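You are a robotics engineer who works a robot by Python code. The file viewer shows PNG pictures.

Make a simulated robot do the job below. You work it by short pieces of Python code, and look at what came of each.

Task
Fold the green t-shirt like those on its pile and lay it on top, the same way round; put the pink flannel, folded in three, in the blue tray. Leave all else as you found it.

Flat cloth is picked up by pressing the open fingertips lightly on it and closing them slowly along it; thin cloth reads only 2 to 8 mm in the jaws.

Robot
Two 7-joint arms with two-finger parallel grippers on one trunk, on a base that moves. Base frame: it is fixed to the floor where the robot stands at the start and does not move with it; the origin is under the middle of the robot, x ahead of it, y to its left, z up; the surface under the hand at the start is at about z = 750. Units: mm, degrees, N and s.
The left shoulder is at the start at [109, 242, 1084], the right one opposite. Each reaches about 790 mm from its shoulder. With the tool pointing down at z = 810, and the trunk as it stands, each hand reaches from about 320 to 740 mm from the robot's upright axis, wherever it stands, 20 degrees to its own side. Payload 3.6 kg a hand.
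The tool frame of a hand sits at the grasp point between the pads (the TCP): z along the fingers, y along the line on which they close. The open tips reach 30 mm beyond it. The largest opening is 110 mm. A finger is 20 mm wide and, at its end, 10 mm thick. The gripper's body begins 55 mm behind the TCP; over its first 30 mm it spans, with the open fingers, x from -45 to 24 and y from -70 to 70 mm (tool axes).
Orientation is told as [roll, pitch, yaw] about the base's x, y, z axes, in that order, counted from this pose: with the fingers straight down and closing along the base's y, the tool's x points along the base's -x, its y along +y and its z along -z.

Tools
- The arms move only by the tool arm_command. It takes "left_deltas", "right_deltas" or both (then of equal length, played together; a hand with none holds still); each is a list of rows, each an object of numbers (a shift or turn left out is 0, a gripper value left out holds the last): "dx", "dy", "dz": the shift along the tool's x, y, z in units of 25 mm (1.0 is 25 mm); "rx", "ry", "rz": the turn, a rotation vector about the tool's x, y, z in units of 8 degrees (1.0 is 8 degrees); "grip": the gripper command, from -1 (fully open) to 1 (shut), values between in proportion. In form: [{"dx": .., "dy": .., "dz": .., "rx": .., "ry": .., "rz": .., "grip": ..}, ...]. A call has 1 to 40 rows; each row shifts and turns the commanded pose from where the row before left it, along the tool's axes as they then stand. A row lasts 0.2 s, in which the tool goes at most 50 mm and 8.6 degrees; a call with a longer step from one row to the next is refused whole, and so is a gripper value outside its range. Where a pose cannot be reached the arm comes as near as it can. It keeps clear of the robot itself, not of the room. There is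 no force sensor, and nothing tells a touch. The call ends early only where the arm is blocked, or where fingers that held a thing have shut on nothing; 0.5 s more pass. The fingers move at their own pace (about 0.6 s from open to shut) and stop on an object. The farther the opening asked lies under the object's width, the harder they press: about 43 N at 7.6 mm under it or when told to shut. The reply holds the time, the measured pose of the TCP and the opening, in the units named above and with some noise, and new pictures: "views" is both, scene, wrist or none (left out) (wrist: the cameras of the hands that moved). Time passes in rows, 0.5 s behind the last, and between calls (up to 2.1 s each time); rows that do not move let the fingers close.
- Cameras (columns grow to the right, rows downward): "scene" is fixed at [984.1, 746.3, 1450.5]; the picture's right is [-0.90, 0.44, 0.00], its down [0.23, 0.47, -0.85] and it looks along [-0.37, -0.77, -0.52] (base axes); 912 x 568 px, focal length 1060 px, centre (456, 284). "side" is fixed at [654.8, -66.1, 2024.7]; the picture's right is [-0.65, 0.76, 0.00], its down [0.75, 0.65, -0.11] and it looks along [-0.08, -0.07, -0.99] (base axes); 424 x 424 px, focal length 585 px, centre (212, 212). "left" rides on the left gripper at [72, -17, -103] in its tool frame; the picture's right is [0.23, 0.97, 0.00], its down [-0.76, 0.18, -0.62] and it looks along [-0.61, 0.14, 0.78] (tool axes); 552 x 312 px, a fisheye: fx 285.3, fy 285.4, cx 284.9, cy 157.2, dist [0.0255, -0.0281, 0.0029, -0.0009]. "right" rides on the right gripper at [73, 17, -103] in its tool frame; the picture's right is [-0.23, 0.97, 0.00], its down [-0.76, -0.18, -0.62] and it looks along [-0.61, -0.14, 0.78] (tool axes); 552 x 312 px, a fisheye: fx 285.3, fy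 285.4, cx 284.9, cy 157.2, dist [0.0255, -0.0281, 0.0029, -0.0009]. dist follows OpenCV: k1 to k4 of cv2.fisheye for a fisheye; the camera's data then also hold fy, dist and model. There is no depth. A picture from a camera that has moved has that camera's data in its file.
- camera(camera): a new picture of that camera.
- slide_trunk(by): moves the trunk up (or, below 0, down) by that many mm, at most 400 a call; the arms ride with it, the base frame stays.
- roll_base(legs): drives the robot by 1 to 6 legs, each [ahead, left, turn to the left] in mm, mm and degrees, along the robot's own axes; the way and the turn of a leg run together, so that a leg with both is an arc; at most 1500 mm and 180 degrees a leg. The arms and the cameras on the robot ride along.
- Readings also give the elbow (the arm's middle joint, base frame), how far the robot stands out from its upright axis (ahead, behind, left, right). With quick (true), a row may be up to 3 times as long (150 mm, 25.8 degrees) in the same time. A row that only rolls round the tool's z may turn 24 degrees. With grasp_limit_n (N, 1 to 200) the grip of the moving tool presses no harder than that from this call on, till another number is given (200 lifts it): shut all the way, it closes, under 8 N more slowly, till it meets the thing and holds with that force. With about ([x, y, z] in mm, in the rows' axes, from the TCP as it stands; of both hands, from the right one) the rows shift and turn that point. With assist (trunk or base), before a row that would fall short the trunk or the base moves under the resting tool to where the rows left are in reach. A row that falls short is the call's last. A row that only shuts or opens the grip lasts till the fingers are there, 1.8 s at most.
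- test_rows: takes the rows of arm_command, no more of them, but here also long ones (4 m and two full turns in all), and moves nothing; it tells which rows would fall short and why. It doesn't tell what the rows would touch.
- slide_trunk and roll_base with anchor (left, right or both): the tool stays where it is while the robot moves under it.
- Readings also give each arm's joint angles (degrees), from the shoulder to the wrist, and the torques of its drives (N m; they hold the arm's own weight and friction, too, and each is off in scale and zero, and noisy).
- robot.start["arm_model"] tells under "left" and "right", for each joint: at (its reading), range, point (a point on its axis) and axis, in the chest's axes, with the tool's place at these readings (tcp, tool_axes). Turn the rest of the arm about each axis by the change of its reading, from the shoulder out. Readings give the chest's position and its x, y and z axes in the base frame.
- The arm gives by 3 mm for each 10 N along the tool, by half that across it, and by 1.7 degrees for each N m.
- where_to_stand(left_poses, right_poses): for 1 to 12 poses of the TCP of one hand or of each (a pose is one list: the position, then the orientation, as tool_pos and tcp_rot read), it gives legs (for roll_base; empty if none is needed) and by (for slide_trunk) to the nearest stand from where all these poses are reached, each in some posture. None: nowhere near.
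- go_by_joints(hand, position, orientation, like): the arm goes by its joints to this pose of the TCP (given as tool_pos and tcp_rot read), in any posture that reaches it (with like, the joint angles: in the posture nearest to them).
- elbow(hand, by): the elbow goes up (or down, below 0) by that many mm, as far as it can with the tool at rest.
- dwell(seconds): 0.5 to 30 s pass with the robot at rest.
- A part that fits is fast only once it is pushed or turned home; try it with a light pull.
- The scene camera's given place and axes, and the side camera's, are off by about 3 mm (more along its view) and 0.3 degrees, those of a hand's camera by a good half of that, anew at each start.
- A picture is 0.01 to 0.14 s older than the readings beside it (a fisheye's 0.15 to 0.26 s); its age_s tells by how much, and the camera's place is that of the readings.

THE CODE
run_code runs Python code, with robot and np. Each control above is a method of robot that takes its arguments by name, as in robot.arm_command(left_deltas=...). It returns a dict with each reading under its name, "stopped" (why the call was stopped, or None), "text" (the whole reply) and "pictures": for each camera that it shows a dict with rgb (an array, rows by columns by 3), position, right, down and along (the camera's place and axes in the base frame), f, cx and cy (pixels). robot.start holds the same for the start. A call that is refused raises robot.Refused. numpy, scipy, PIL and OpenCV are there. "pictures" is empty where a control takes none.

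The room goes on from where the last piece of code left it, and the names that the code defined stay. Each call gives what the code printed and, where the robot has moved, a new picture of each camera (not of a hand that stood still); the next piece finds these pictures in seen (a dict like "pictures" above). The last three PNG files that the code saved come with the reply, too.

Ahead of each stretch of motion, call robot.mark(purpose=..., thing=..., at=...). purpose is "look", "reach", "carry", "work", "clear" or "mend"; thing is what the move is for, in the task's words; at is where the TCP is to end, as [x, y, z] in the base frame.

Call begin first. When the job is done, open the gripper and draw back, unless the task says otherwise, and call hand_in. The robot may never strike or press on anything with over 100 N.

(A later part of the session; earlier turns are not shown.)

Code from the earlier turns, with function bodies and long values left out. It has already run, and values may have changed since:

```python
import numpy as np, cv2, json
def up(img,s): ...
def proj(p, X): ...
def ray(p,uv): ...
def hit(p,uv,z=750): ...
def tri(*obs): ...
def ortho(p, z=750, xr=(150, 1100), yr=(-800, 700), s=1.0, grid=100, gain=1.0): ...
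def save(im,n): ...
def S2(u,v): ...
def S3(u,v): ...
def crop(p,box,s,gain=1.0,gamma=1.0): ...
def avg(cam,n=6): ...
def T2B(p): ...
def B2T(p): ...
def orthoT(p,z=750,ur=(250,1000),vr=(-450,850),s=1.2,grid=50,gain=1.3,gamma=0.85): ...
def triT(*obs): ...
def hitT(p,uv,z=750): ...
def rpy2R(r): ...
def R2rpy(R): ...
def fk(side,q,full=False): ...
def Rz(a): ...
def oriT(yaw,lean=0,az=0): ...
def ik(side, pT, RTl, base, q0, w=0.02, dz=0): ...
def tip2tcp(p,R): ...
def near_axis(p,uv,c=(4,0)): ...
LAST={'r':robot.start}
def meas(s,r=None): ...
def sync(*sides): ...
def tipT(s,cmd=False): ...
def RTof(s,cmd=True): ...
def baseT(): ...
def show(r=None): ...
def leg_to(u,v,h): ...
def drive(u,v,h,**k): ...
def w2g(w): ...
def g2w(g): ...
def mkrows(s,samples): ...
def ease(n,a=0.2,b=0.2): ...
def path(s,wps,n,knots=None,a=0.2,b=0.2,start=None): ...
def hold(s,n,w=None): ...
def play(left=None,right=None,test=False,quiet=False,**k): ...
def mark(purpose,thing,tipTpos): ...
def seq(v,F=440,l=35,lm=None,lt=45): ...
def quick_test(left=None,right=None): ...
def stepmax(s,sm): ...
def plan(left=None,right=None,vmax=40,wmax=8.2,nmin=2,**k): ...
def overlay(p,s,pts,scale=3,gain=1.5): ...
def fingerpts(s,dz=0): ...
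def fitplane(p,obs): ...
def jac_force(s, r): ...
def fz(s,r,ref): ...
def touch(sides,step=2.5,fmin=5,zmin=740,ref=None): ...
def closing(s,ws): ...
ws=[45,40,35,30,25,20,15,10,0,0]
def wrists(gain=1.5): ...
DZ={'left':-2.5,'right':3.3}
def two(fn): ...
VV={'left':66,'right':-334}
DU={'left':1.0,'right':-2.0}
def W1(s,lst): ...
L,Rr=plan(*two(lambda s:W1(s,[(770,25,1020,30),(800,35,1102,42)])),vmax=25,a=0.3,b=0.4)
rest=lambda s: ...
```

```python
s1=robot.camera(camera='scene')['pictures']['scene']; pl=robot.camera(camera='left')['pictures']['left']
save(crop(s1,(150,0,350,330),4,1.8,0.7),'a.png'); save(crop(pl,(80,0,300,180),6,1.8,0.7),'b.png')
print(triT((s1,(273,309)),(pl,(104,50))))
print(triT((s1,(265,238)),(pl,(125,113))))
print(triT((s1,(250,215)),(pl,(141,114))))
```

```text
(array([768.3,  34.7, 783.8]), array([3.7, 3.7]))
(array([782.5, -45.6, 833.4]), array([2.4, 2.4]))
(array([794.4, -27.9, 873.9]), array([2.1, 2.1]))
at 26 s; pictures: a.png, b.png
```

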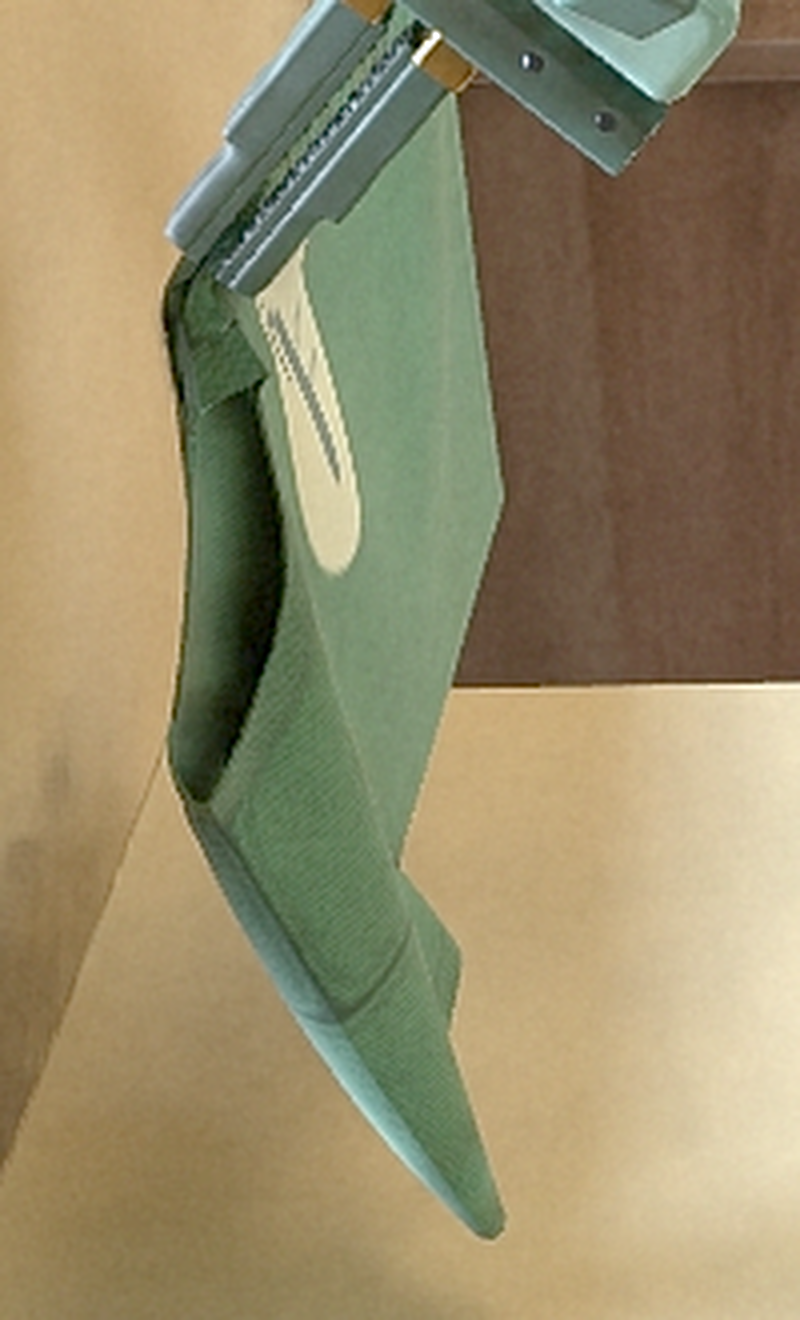

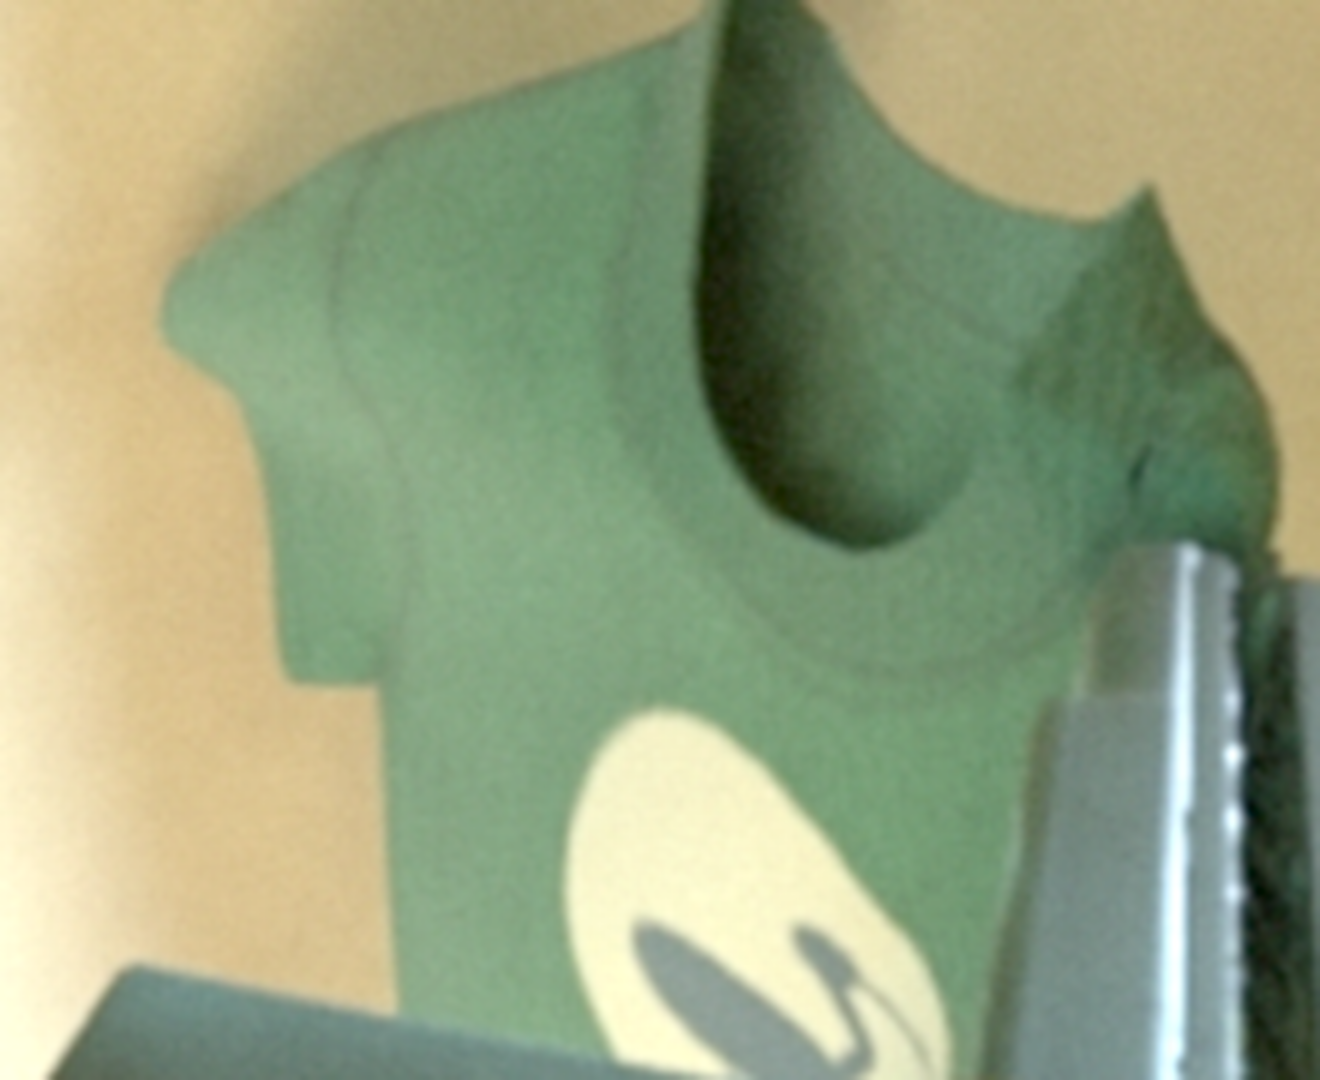

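```python
mark('work','green t-shirt',(440,101,760))
L,Rr=plan(*two(lambda s:W1(s,[(800,35,1072,41),(760,35,1048,39),(680,35,1005,35)])),vmax=25,a=0.2,b=0.25)
print(len(L),quick_test(L+rest('left'),Rr+rest('right')))
r=play(L,Rr)
s1=robot.camera(camera='scene')['pictures']['scene']
save(crop(s1,(150,0,450,380),3,1.6,0.7),'a.png')
```

```text
10 every row is in reach
t 28.2 stopped None base (np.float64(45.7), np.float64(-135.0), np.float64(-0.2)) chest [72.8, -176.0, 1088.4]
  left tip [ 680.3  101.5 1003.2] cmd [ 681.   101.  1002.5] rpyT [ 35.2   0.1 -90. ] open 4.0 q [  90   42  -51  106   99 -124    1] tau [17.4, 1.27, 5.46, 2.05, -0.62, -0.18, -0.11]
  right tip [ 676.6 -298.5 1009.1] cmd [ 678.  -299.  1008.3] rpyT [ 35.1   0.  -89.9] open 3.0 q [ 137   36 -114  104 -120   78  -42] tau [12.33, -0.91, 7.82, -2.53, -0.51, -0.19, 0.01]
at 29 s; pictures: scene, right, left, side, a.png
```

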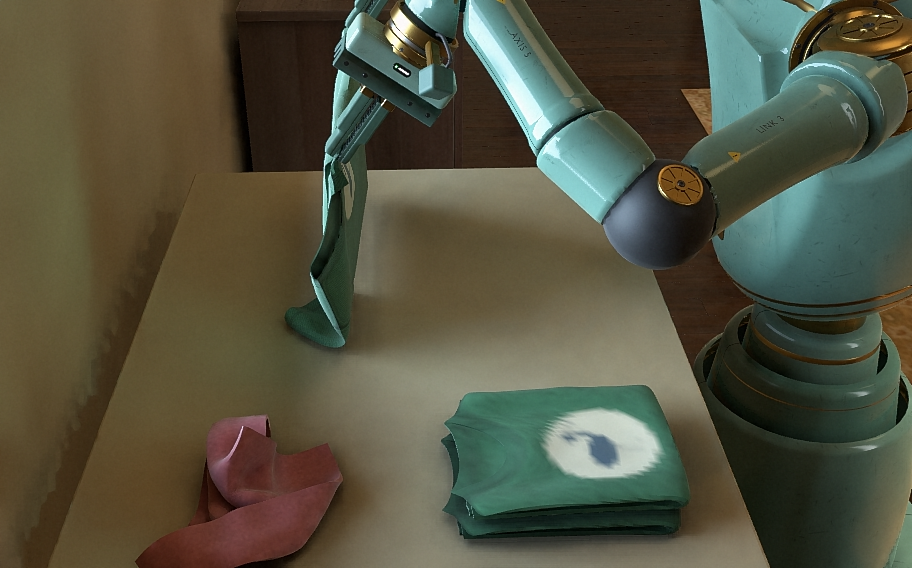

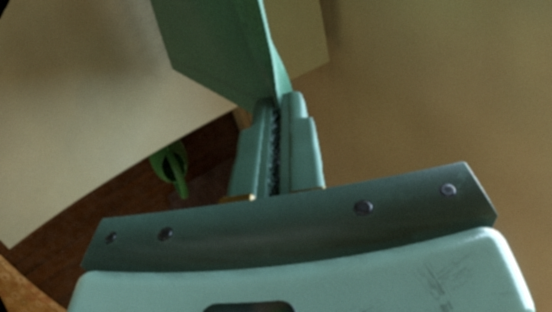

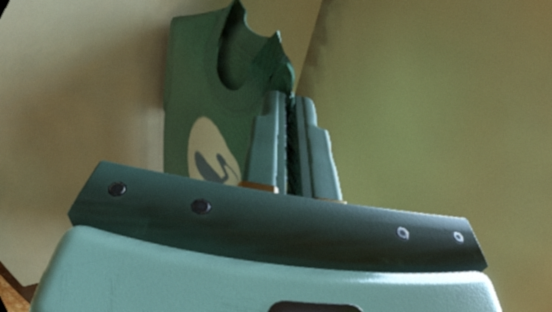

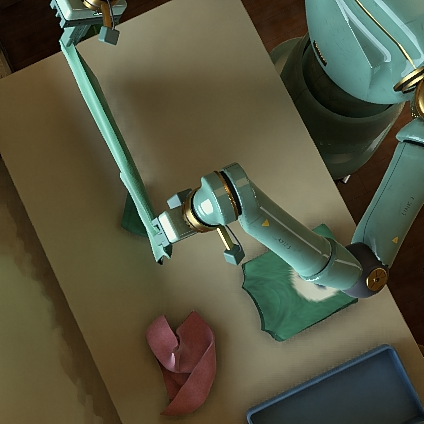

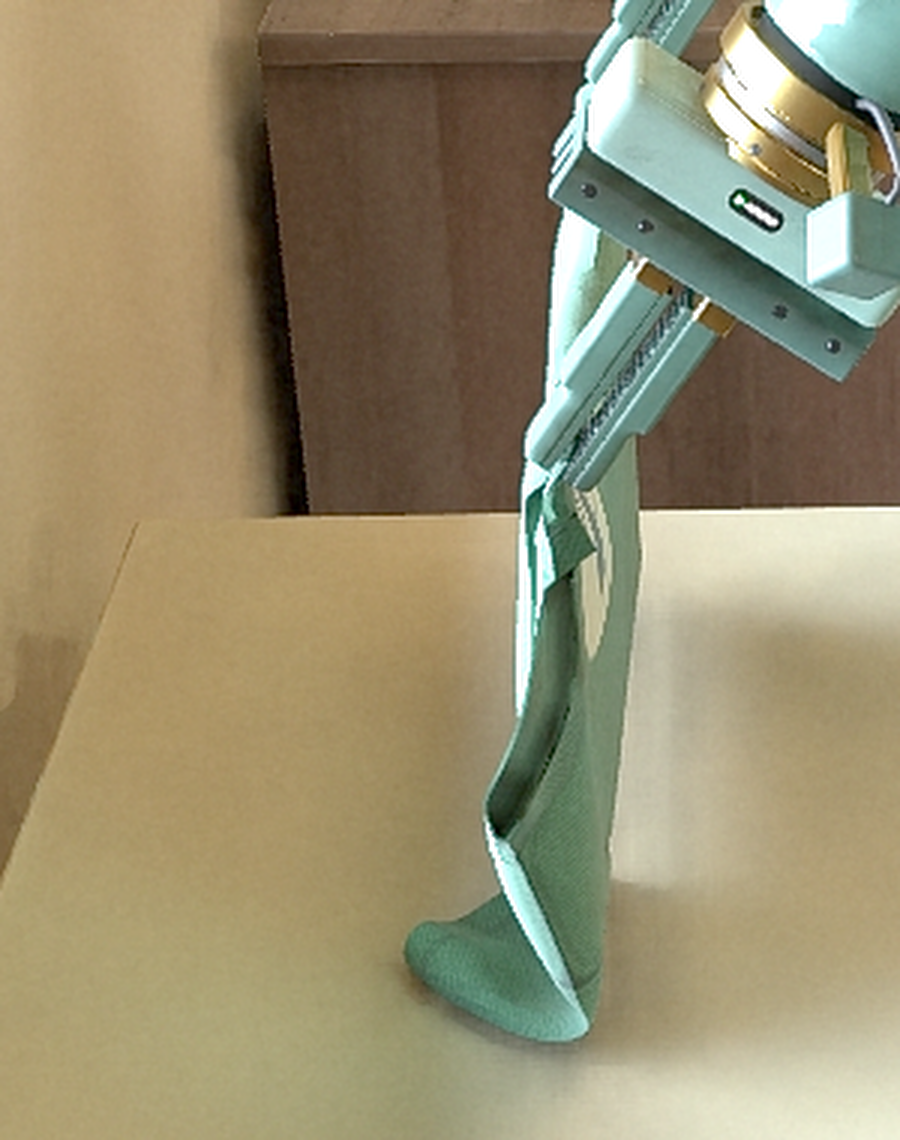

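```python
print(B2T(LAST['r']['left_elbow']).round())
q=np.array(LAST['r']['left_joint angles'])
for u,dv,z,l in [(635,35,982,33),(570,35,935,29),(495,35,855,24),(432,35,762,18)]:
    R=oriT(-90,l); q,e,pts=ik('left',tip2tcp((u,101,z),R),R,baseT(),q); print(q.round(),round(e,1),pts[3].round())
full=[(635,35,982,33),(570,35,935,29),(495,35,855,24),(432,35,762,18)]
print(quick_test(W1('left',full),W1('right',full)))
L,Rr=plan(*two(lambda s:W1(s,full[:3])),vmax=25,a=0.2,b=0.15)
r=play(L,Rr)
print(B2T(LAST['r']['left_elbow']).round())
s1=robot.camera(camera='scene')['pictures']['scene']
save(crop(s1,(250,100,650,400),3,1.4,0.7),'a.png')
```

```text
[ 399.  300. 1038.]
[  88.   47.  -53.  115.  103. -124.    8.] 0.0 [ 377.  319. 1035.]
[  83.   54.  -55.  128.  106. -123.   16.] 0.0 [ 346.  345. 1025.]
[  71.   61.  -59.  141.   96. -117.   21.] 0.0 [305. 367. 999.]
[  60.   64.  -71.  143.   77. -105.   19.] 5.7 [274. 374. 977.]
left hand would fall short: row 4 (row 4: joint 4 at its end (1 is at the shoulder); short by 61.0 mm and 3.0 degrees; the last pose is in reach with the trunk moved by 50.0 mm; with assist the robot looks for a place from which the rows are in reach)
t 32.0 stopped None base (np.float64(45.7), np.float64(-135.0), np.float64(-0.2)) chest [72.5, -175.7, 1088.9]
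  left tip [494.7 101.6 852.9] cmd [496.  101.  852.5] rpyT [ 24.1   0.1 -90.2] open 4.0 q [  70   60  -59  142   96 -118   22] tau [12.02, 3.82, 4.61, 2.5, -0.54, -0.31, 0.0]
  right tip [ 491.4 -298.   859.4] cmd [ 493.  -299.   858.3] rpyT [ 23.9   0.1 -90.1] open 3.0 q [ 129   42 -122  140 -139   83  -11] tau [9.48, -1.47, 6.16, -0.57, -0.31, 0.02, 0.04]
[307. 368. 996.]
at 32 s; pictures: scene, right, left, side, a.png
```

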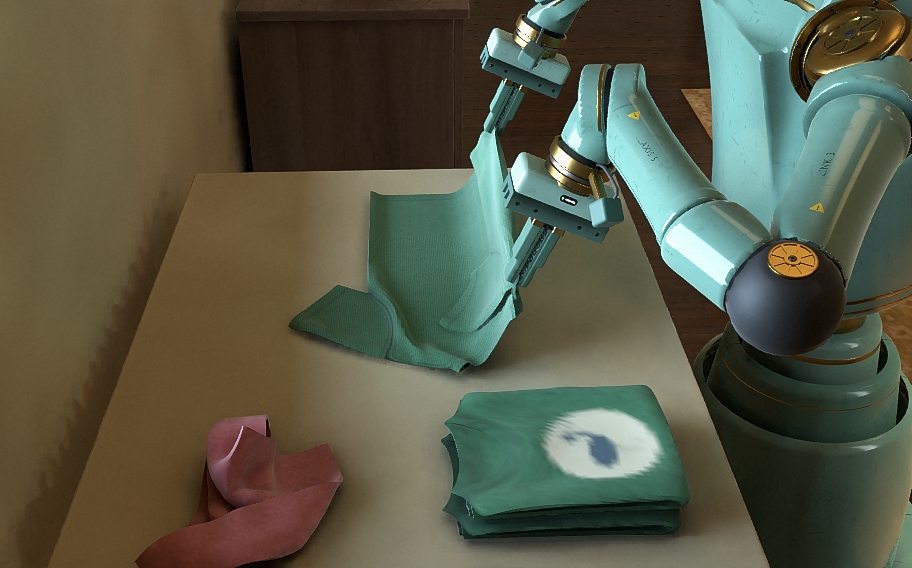

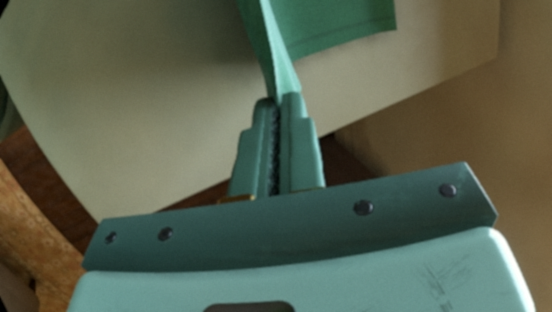

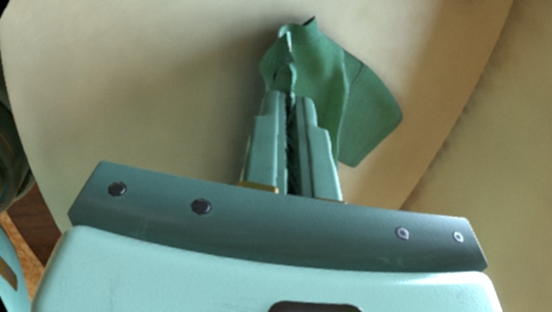

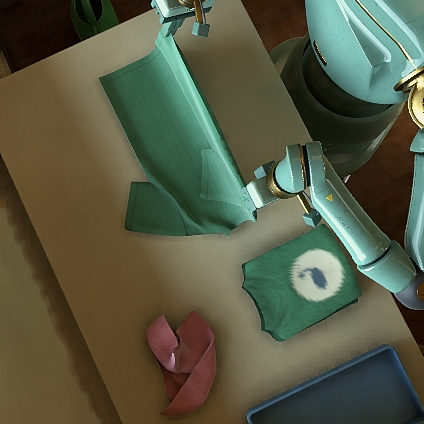

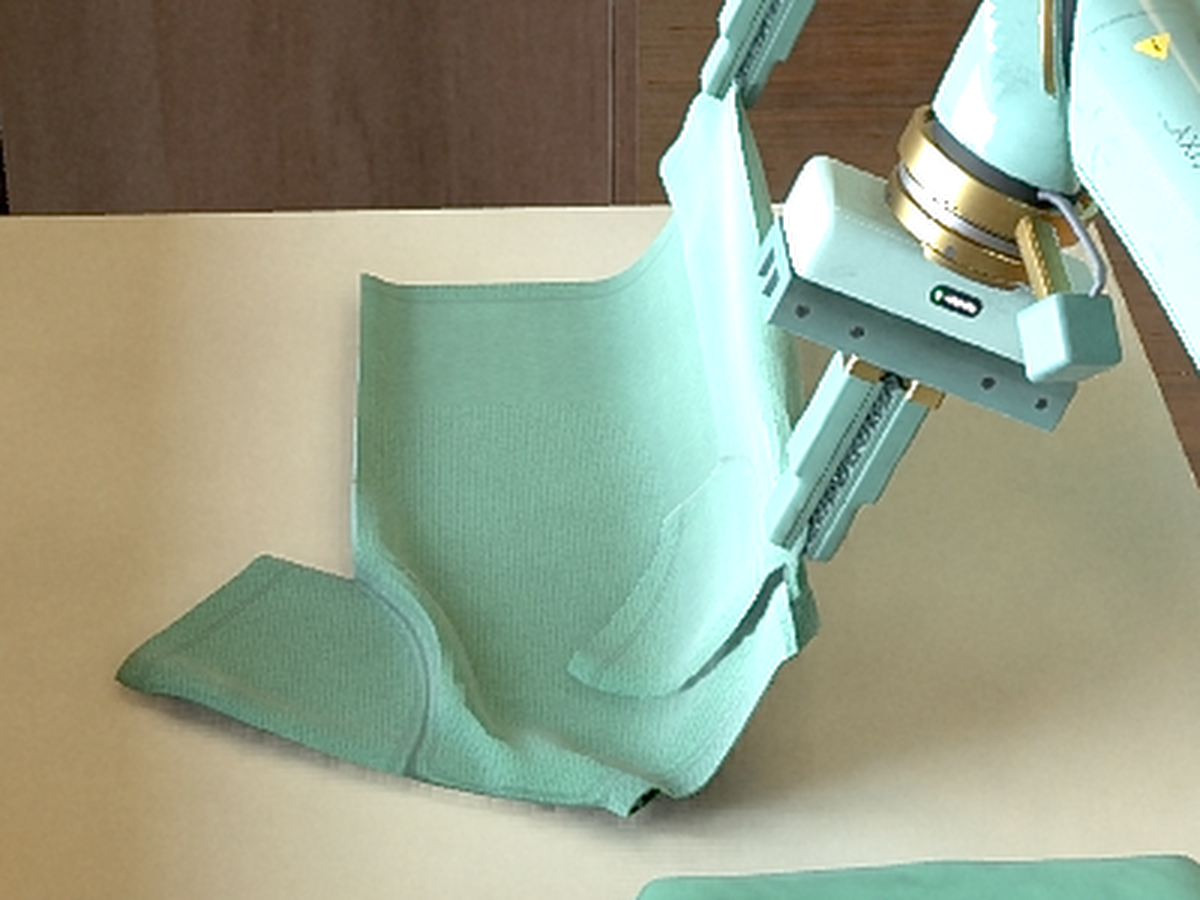

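```python
save(orthoT(seen['side'],z=752,vr=(-450,450),ur=(280,950),s=1.5),'a.png')
for u,l in ((418,8),(418,12),(418,15),(425,15),(425,18),(410,8),(400,5)):
    w=[(455,35,812,(24+l)/2-2),(u,35,762,l)]
    L,Rr=plan(*two(lambda s:W1(s,w)),vmax=20)
    print(u,l,quick_test(L,Rr)[:200])
```

```text
418 8 every row is in reach
418 12 every row is in reach
418 15 left hand would fall short: row 5, 6 (row 5: joint 4 at its end (1 is at the shoulder); short by 16.0 mm and 0.0 degrees; the last pose is in reach with the trunk moved by 50.0 mm; with assist the rob
425 15 left hand would fall short: row 5 (row 5: joint 4 at its end (1 is at the shoulder); short by 20.0 mm and 1.0 degrees; the last pose is in reach with the trunk moved by 50.0 mm; with assist the robot 
425 18 left hand would fall short: row 3, 4, 5 (row 3: joint 4 at its end (1 is at the shoulder); short by 11.0 mm and 1.0 degrees; the last pose is in reach with the trunk moved by 50.0 mm; with assist the 
410 8 every row is in reach
400 5 every row is in reach
at 32 s; pictures: scene, side, a.png
```

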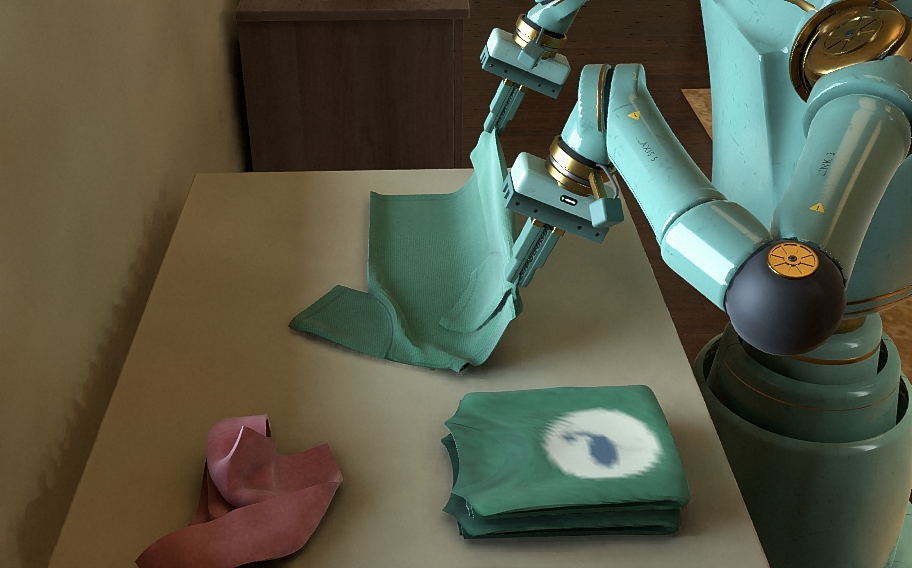

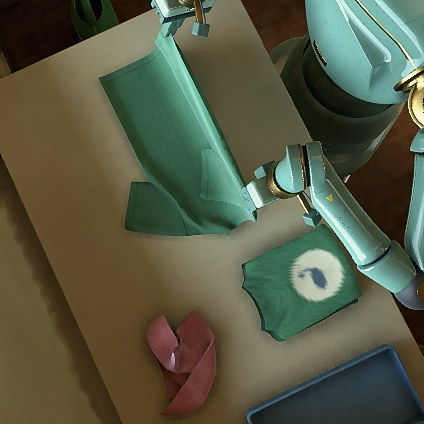

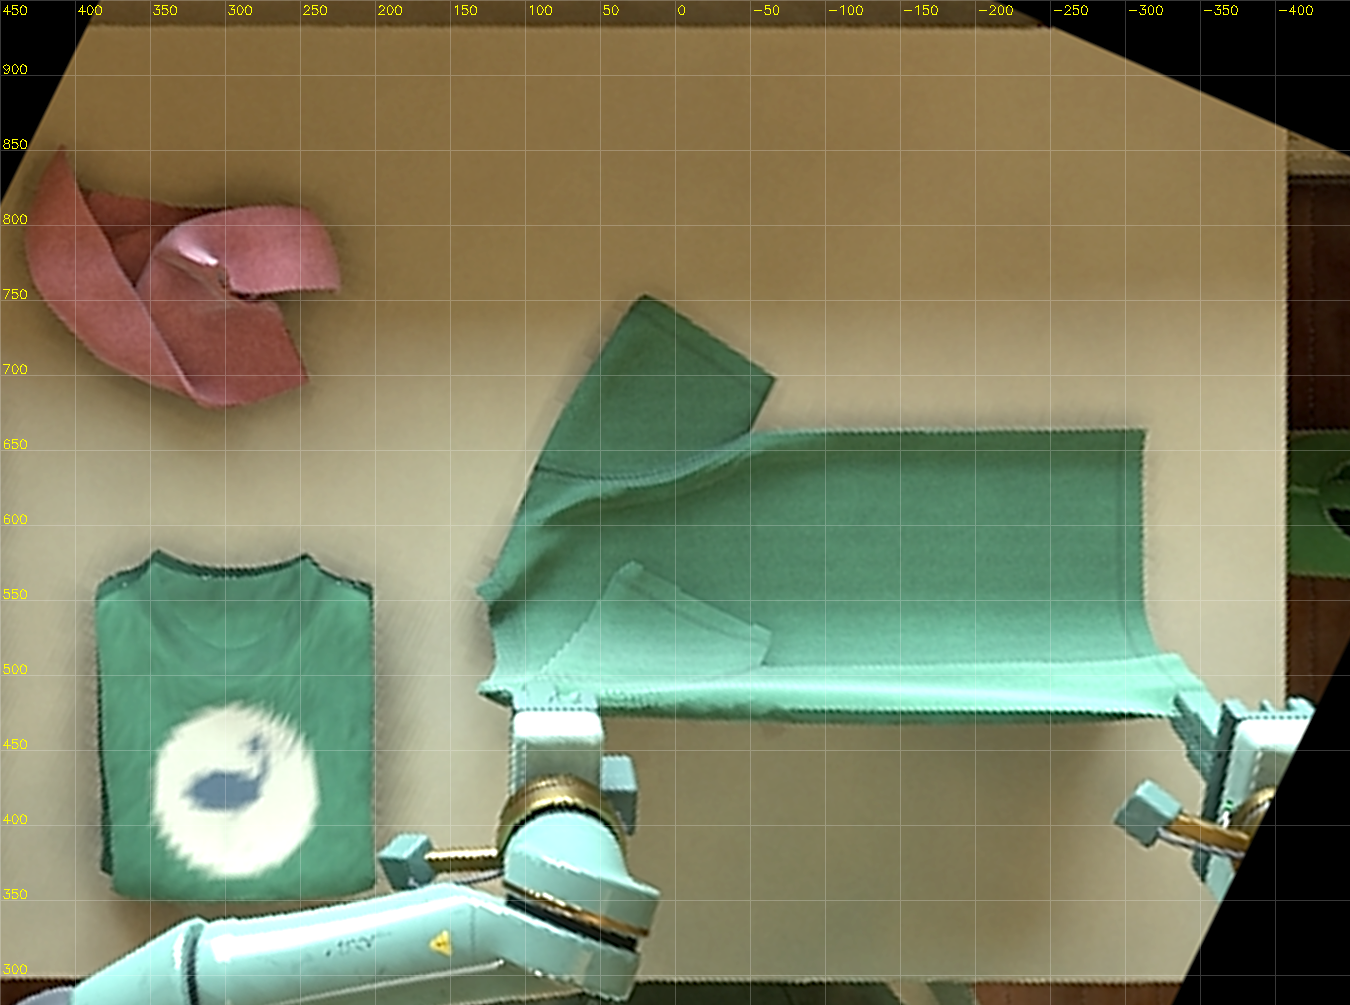

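```python
w=[(455,35,812,16),(417,35,760,11)]
L,Rr=plan(*two(lambda s:W1(s,w)),vmax=20,a=0.2,b=0.4)
print(quick_test(L,Rr))
r=play(L,Rr)
mark('clear','green t-shirt',(417,101,760))
r=play(closing('left',[14,26]),closing('right',[14,26]))
s1=robot.camera(camera='scene')['pictures']['scene']
save(crop(s1,(280,130,680,430),3,1.2,0.8),'a.png'); save(wrists(1.3),'b.png')
```

```text
every row is in reach
t 34.3 stopped None base (np.float64(45.7), np.float64(-135.0), np.float64(-0.2)) chest [72.7, -175.8, 1088.3]
  left tip [417.1 102.1 758.8] cmd [418.  101.  757.5] rpyT [ 11.1   0.2 -89.9] open 4.0 q [  56   62  -66  143   87 -112   21] tau [10.0, 4.94, 3.76, 3.92, -0.17, -0.12, -0.04]
  right tip [ 414.3 -297.6  764. ] cmd [ 415.  -299.   763.3] rpyT [ 11.3   0.1 -90. ] open 3.0 q [ 115   39 -128  142 -146   80   -3] tau [8.46, -0.86, 4.93, 1.58, -0.16, 0.13, 0.1]
t 35.5 stopped None base (np.float64(45.7), np.float64(-135.0), np.float64(-0.2)) chest [72.8, -175.8, 1088.2]
  left tip [416.8 102.  758.1] cmd [418.  101.  757.5] rpyT [ 11.    0.2 -89.9] open 25.7 q [  56   62  -66  143   87 -112   21] tau [9.97, 4.6, 3.76, 4.06, -0.31, -0.07, -0.08]
  right tip [ 414.3 -298.   764. ] cmd [ 415.  -299.   763.3] rpyT [ 11.3   0.1 -90. ] open 26.1 q [ 115   39 -128  142 -145   80   -3] tau [8.96, -0.86, 5.82, 1.27, -0.22, 0.01, 0.04]
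at 36 s; pictures: scene, right, left, side, a.png, b.png
```

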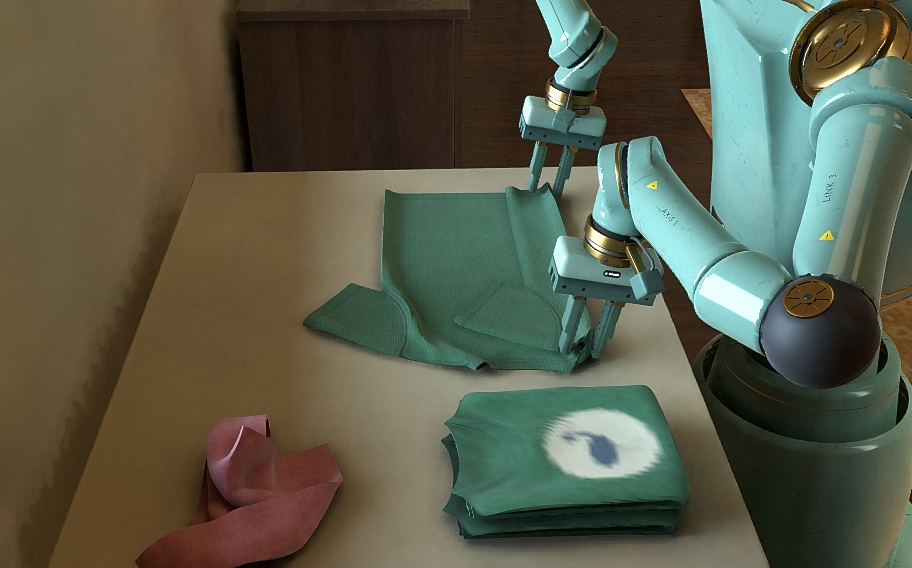

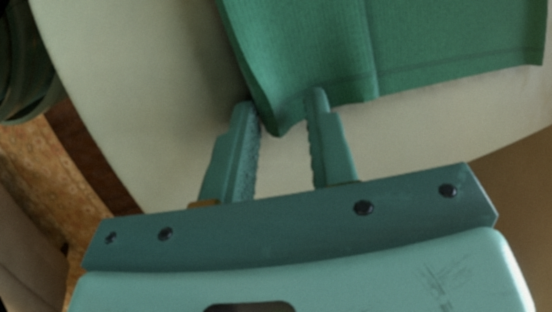

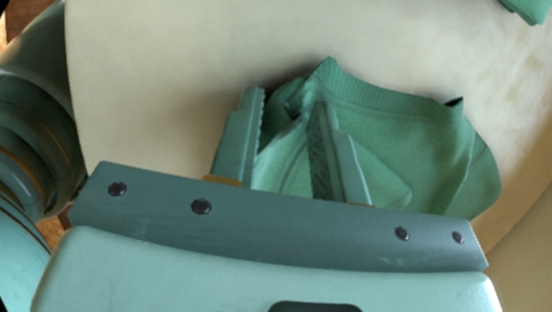

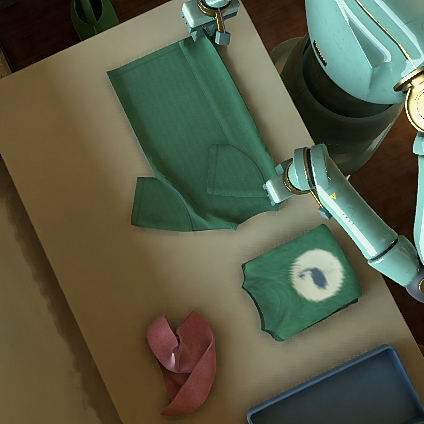

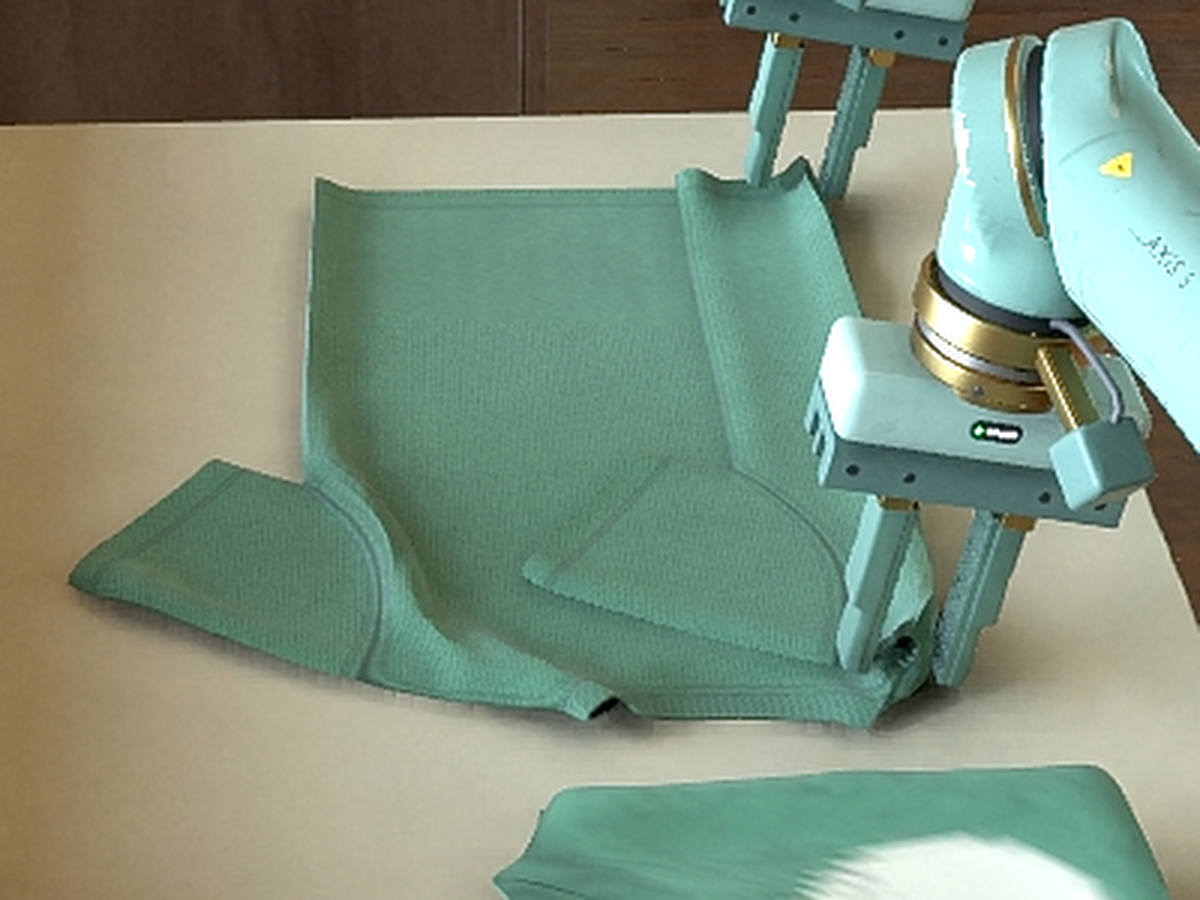

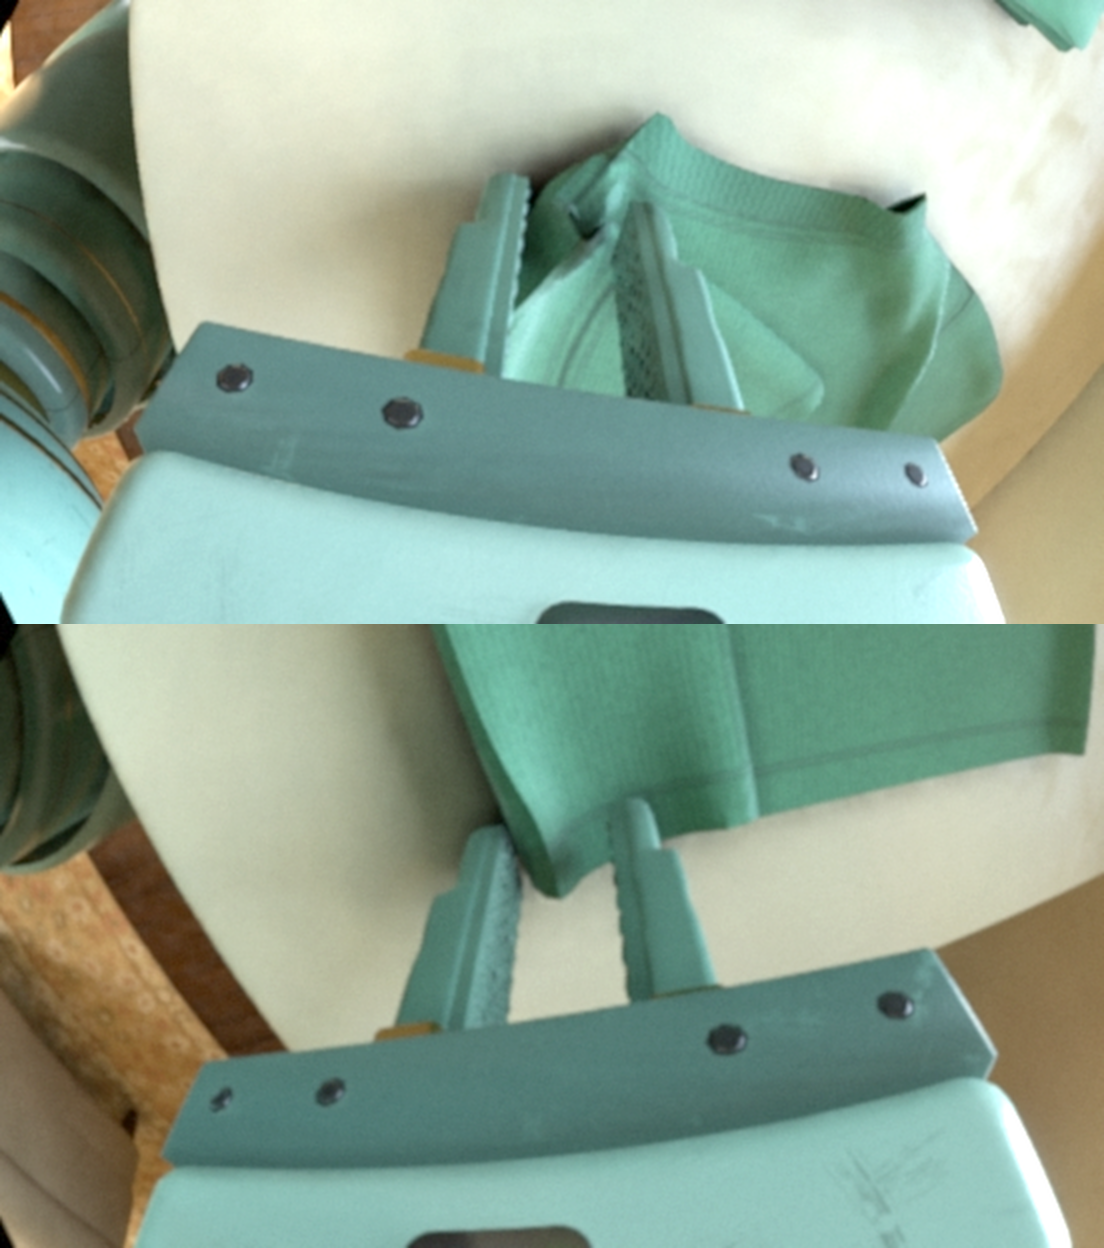

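```python
mark('work','green t-shirt',(386,101,757))
w=[(398,35,760,3),(386,35,756.5,-1)]
L,Rr=plan(*two(lambda s:W1(s,w)),vmax=9,a=0.2,b=0.3)
print(len(L),quick_test(L,Rr))
ref=LAST['r']; r=play(L,Rr); print([fz(s,r,ref) for s in ('left','right')])
s1=robot.camera(camera='scene')['pictures']['scene']
save(crop(s1,(280,130,680,430),3,1.2,0.8),'a.png'); save(wrists(1.3),'b.png')
save(orthoT(robot.camera(camera='side')['pictures']['side'],z=753,vr=(-400,250),ur=(300,800),s=2),'c.png')
```

```text
4 every row is in reach
t 36.7 stopped None base (np.float64(45.7), np.float64(-135.0), np.float64(-0.2)) chest [72.9, -175.8, 1088.2]
  left tip [386.  101.5 754.8] cmd [387. 101. 754.] rpyT [ -0.9  -0.1 -90.2] open 25.7 q [  60   62  -68  141  102 -115   22] tau [9.85, 4.27, 4.44, 3.83, -0.09, 0.07, -0.09]
  right tip [ 383.  -298.4  760.4] cmd [ 384.  -299.   759.8] rpyT [ -1.1  -0.1 -89.9] open 26.1 q [ 114   40 -125  139 -129   78  -12] tau [8.86, -0.33, 5.9, 1.01, 0.05, 0.01, 0.0]
[-0.7446784204547765, 0.19046928729640103]
at 37 s; pictures: scene, right, left, side, a.png, b.png, c.png
```

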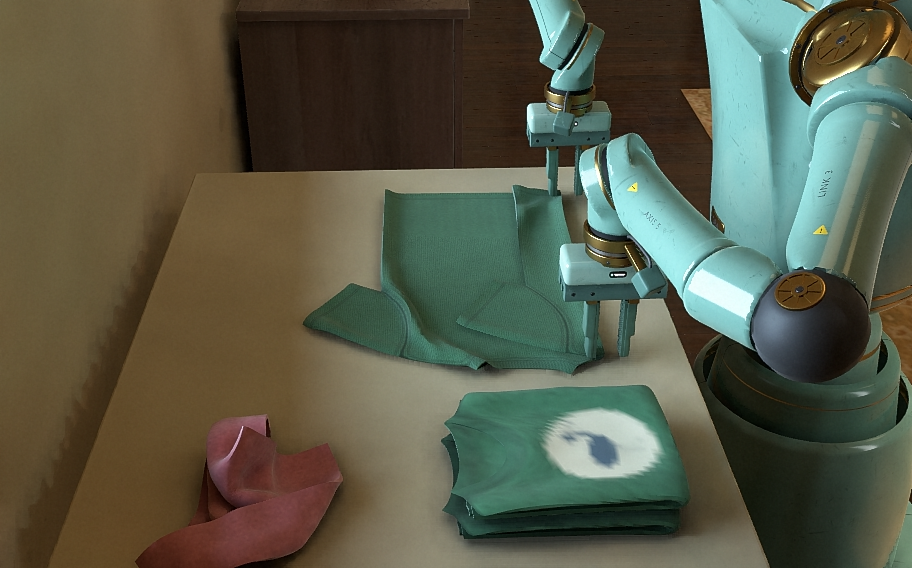

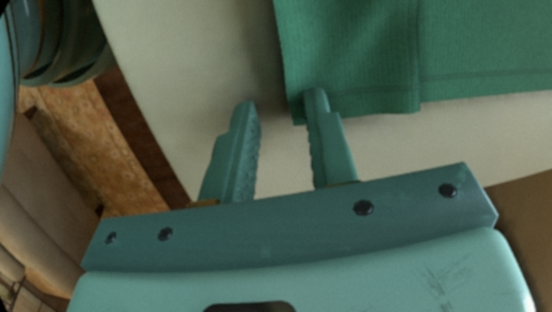

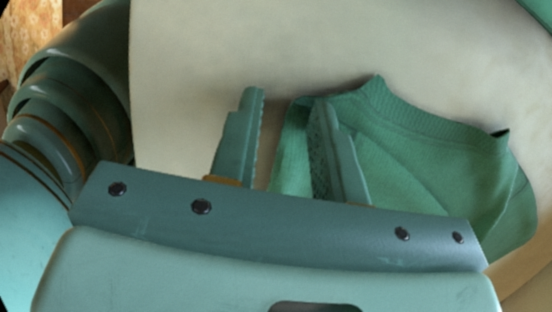

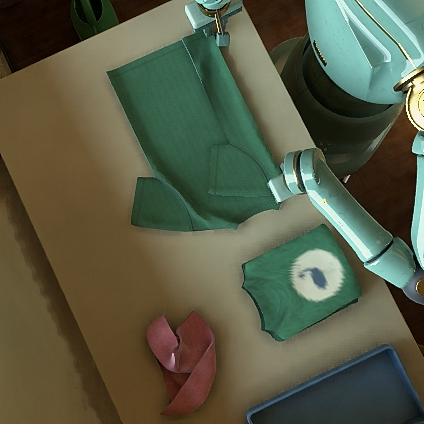

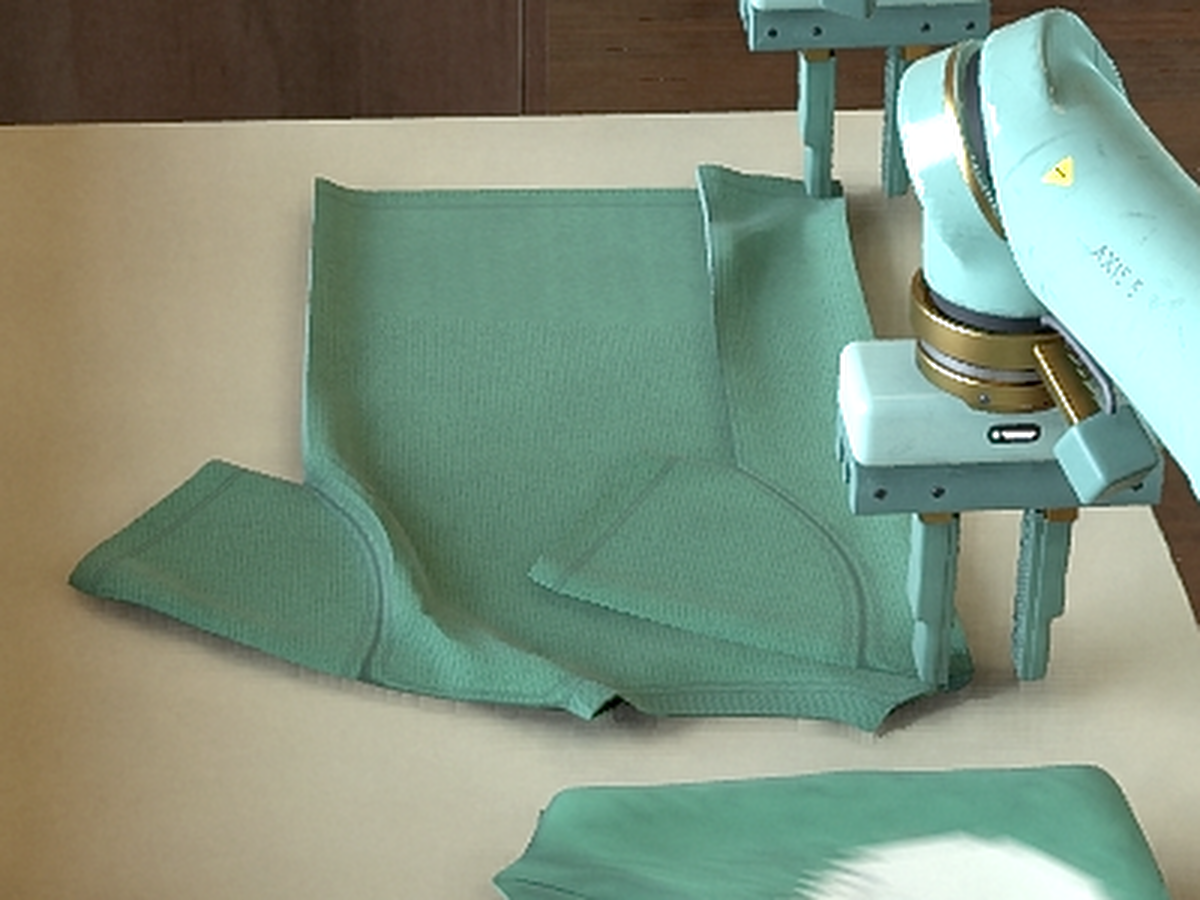

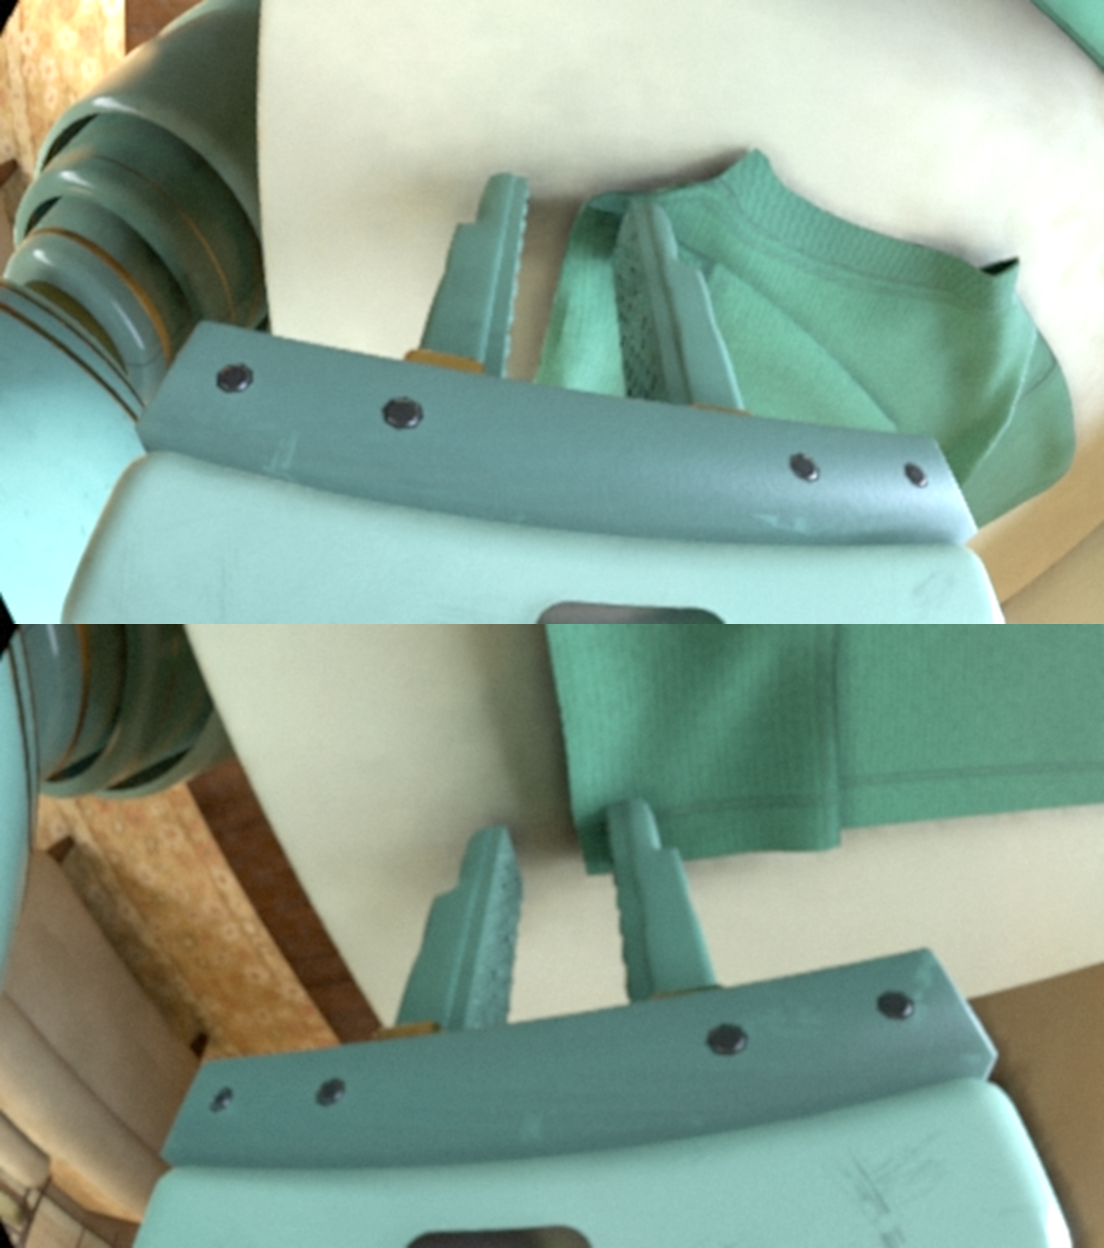

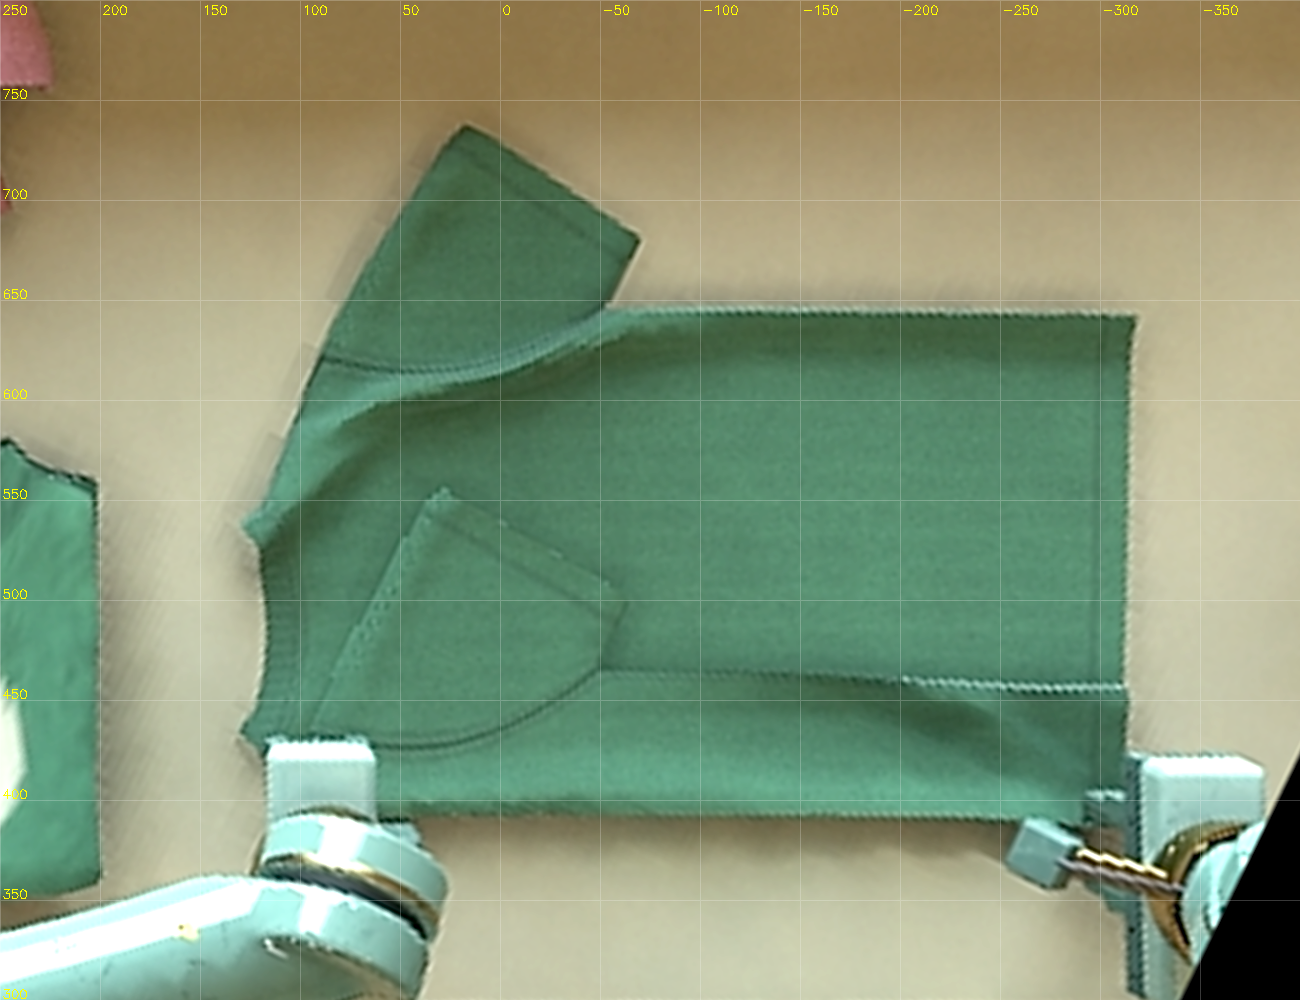

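```python
mark('reach','green t-shirt',(695,3,750))
L,Rr=plan([((400,98,795),oriT(-90,0),None),((600,35,815),oriT(-90,0),36),((695,3,772),oriT(-90,0),36)],
          [((398,-299,800),oriT(-90,0),None),((560,-302,812),oriT(-90,0),36),((636,-303,778),oriT(-90,0),36)],vmax=38,a=0.2,b=0.3)
print(len(L),quick_test(L,Rr))
r=play(L,Rr)
def wrist_ov(dzs,extra=[]):
    ims=[]
    for s in dzs:
        p=robot.camera(camera=s)['pictures'][s]; seen[s]=p
        pts=[(X,(255,255,0)) for X in fingerpts(s,dzs[s])]+[(X,(0,255,255)) for X in extra]
        ims.append(overlay(p,s,pts,scale=2,gain=1.3))
    return np.vstack(ims)
save(wrist_ov({'left':-23,'right':-23}),'a.png')
sd1=robot.camera(camera='side')['pictures']['side']
save(orthoT(sd1,z=753,vr=(-400,250),ur=(300,800),s=2),'c.png')
```

```text
15 every row is in reach
t 40.1 stopped None base (np.float64(45.7), np.float64(-135.0), np.float64(-0.2)) chest [73.1, -176.0, 1088.1]
  left tip [694.7   4.2 772.6] cmd [695.   3. 772.] rpyT [  0.    0.3 -90.1] open 35.6 q [  82   13  -60   56   98 -119  -14] tau [20.57, 0.37, 4.05, 4.78, -0.25, 0.12, -0.03]
  right tip [ 635.2 -301.9  778.2] cmd [ 636. -303.  778.] rpyT [  0.   0. -90.] open 36.0 q [ 112   27 -118   82 -101   79  -61] tau [14.81, 0.17, 7.66, -0.94, -0.16, -0.02, 0.07]
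at 40 s; pictures: scene, right, left, side, a.png, c.png
```

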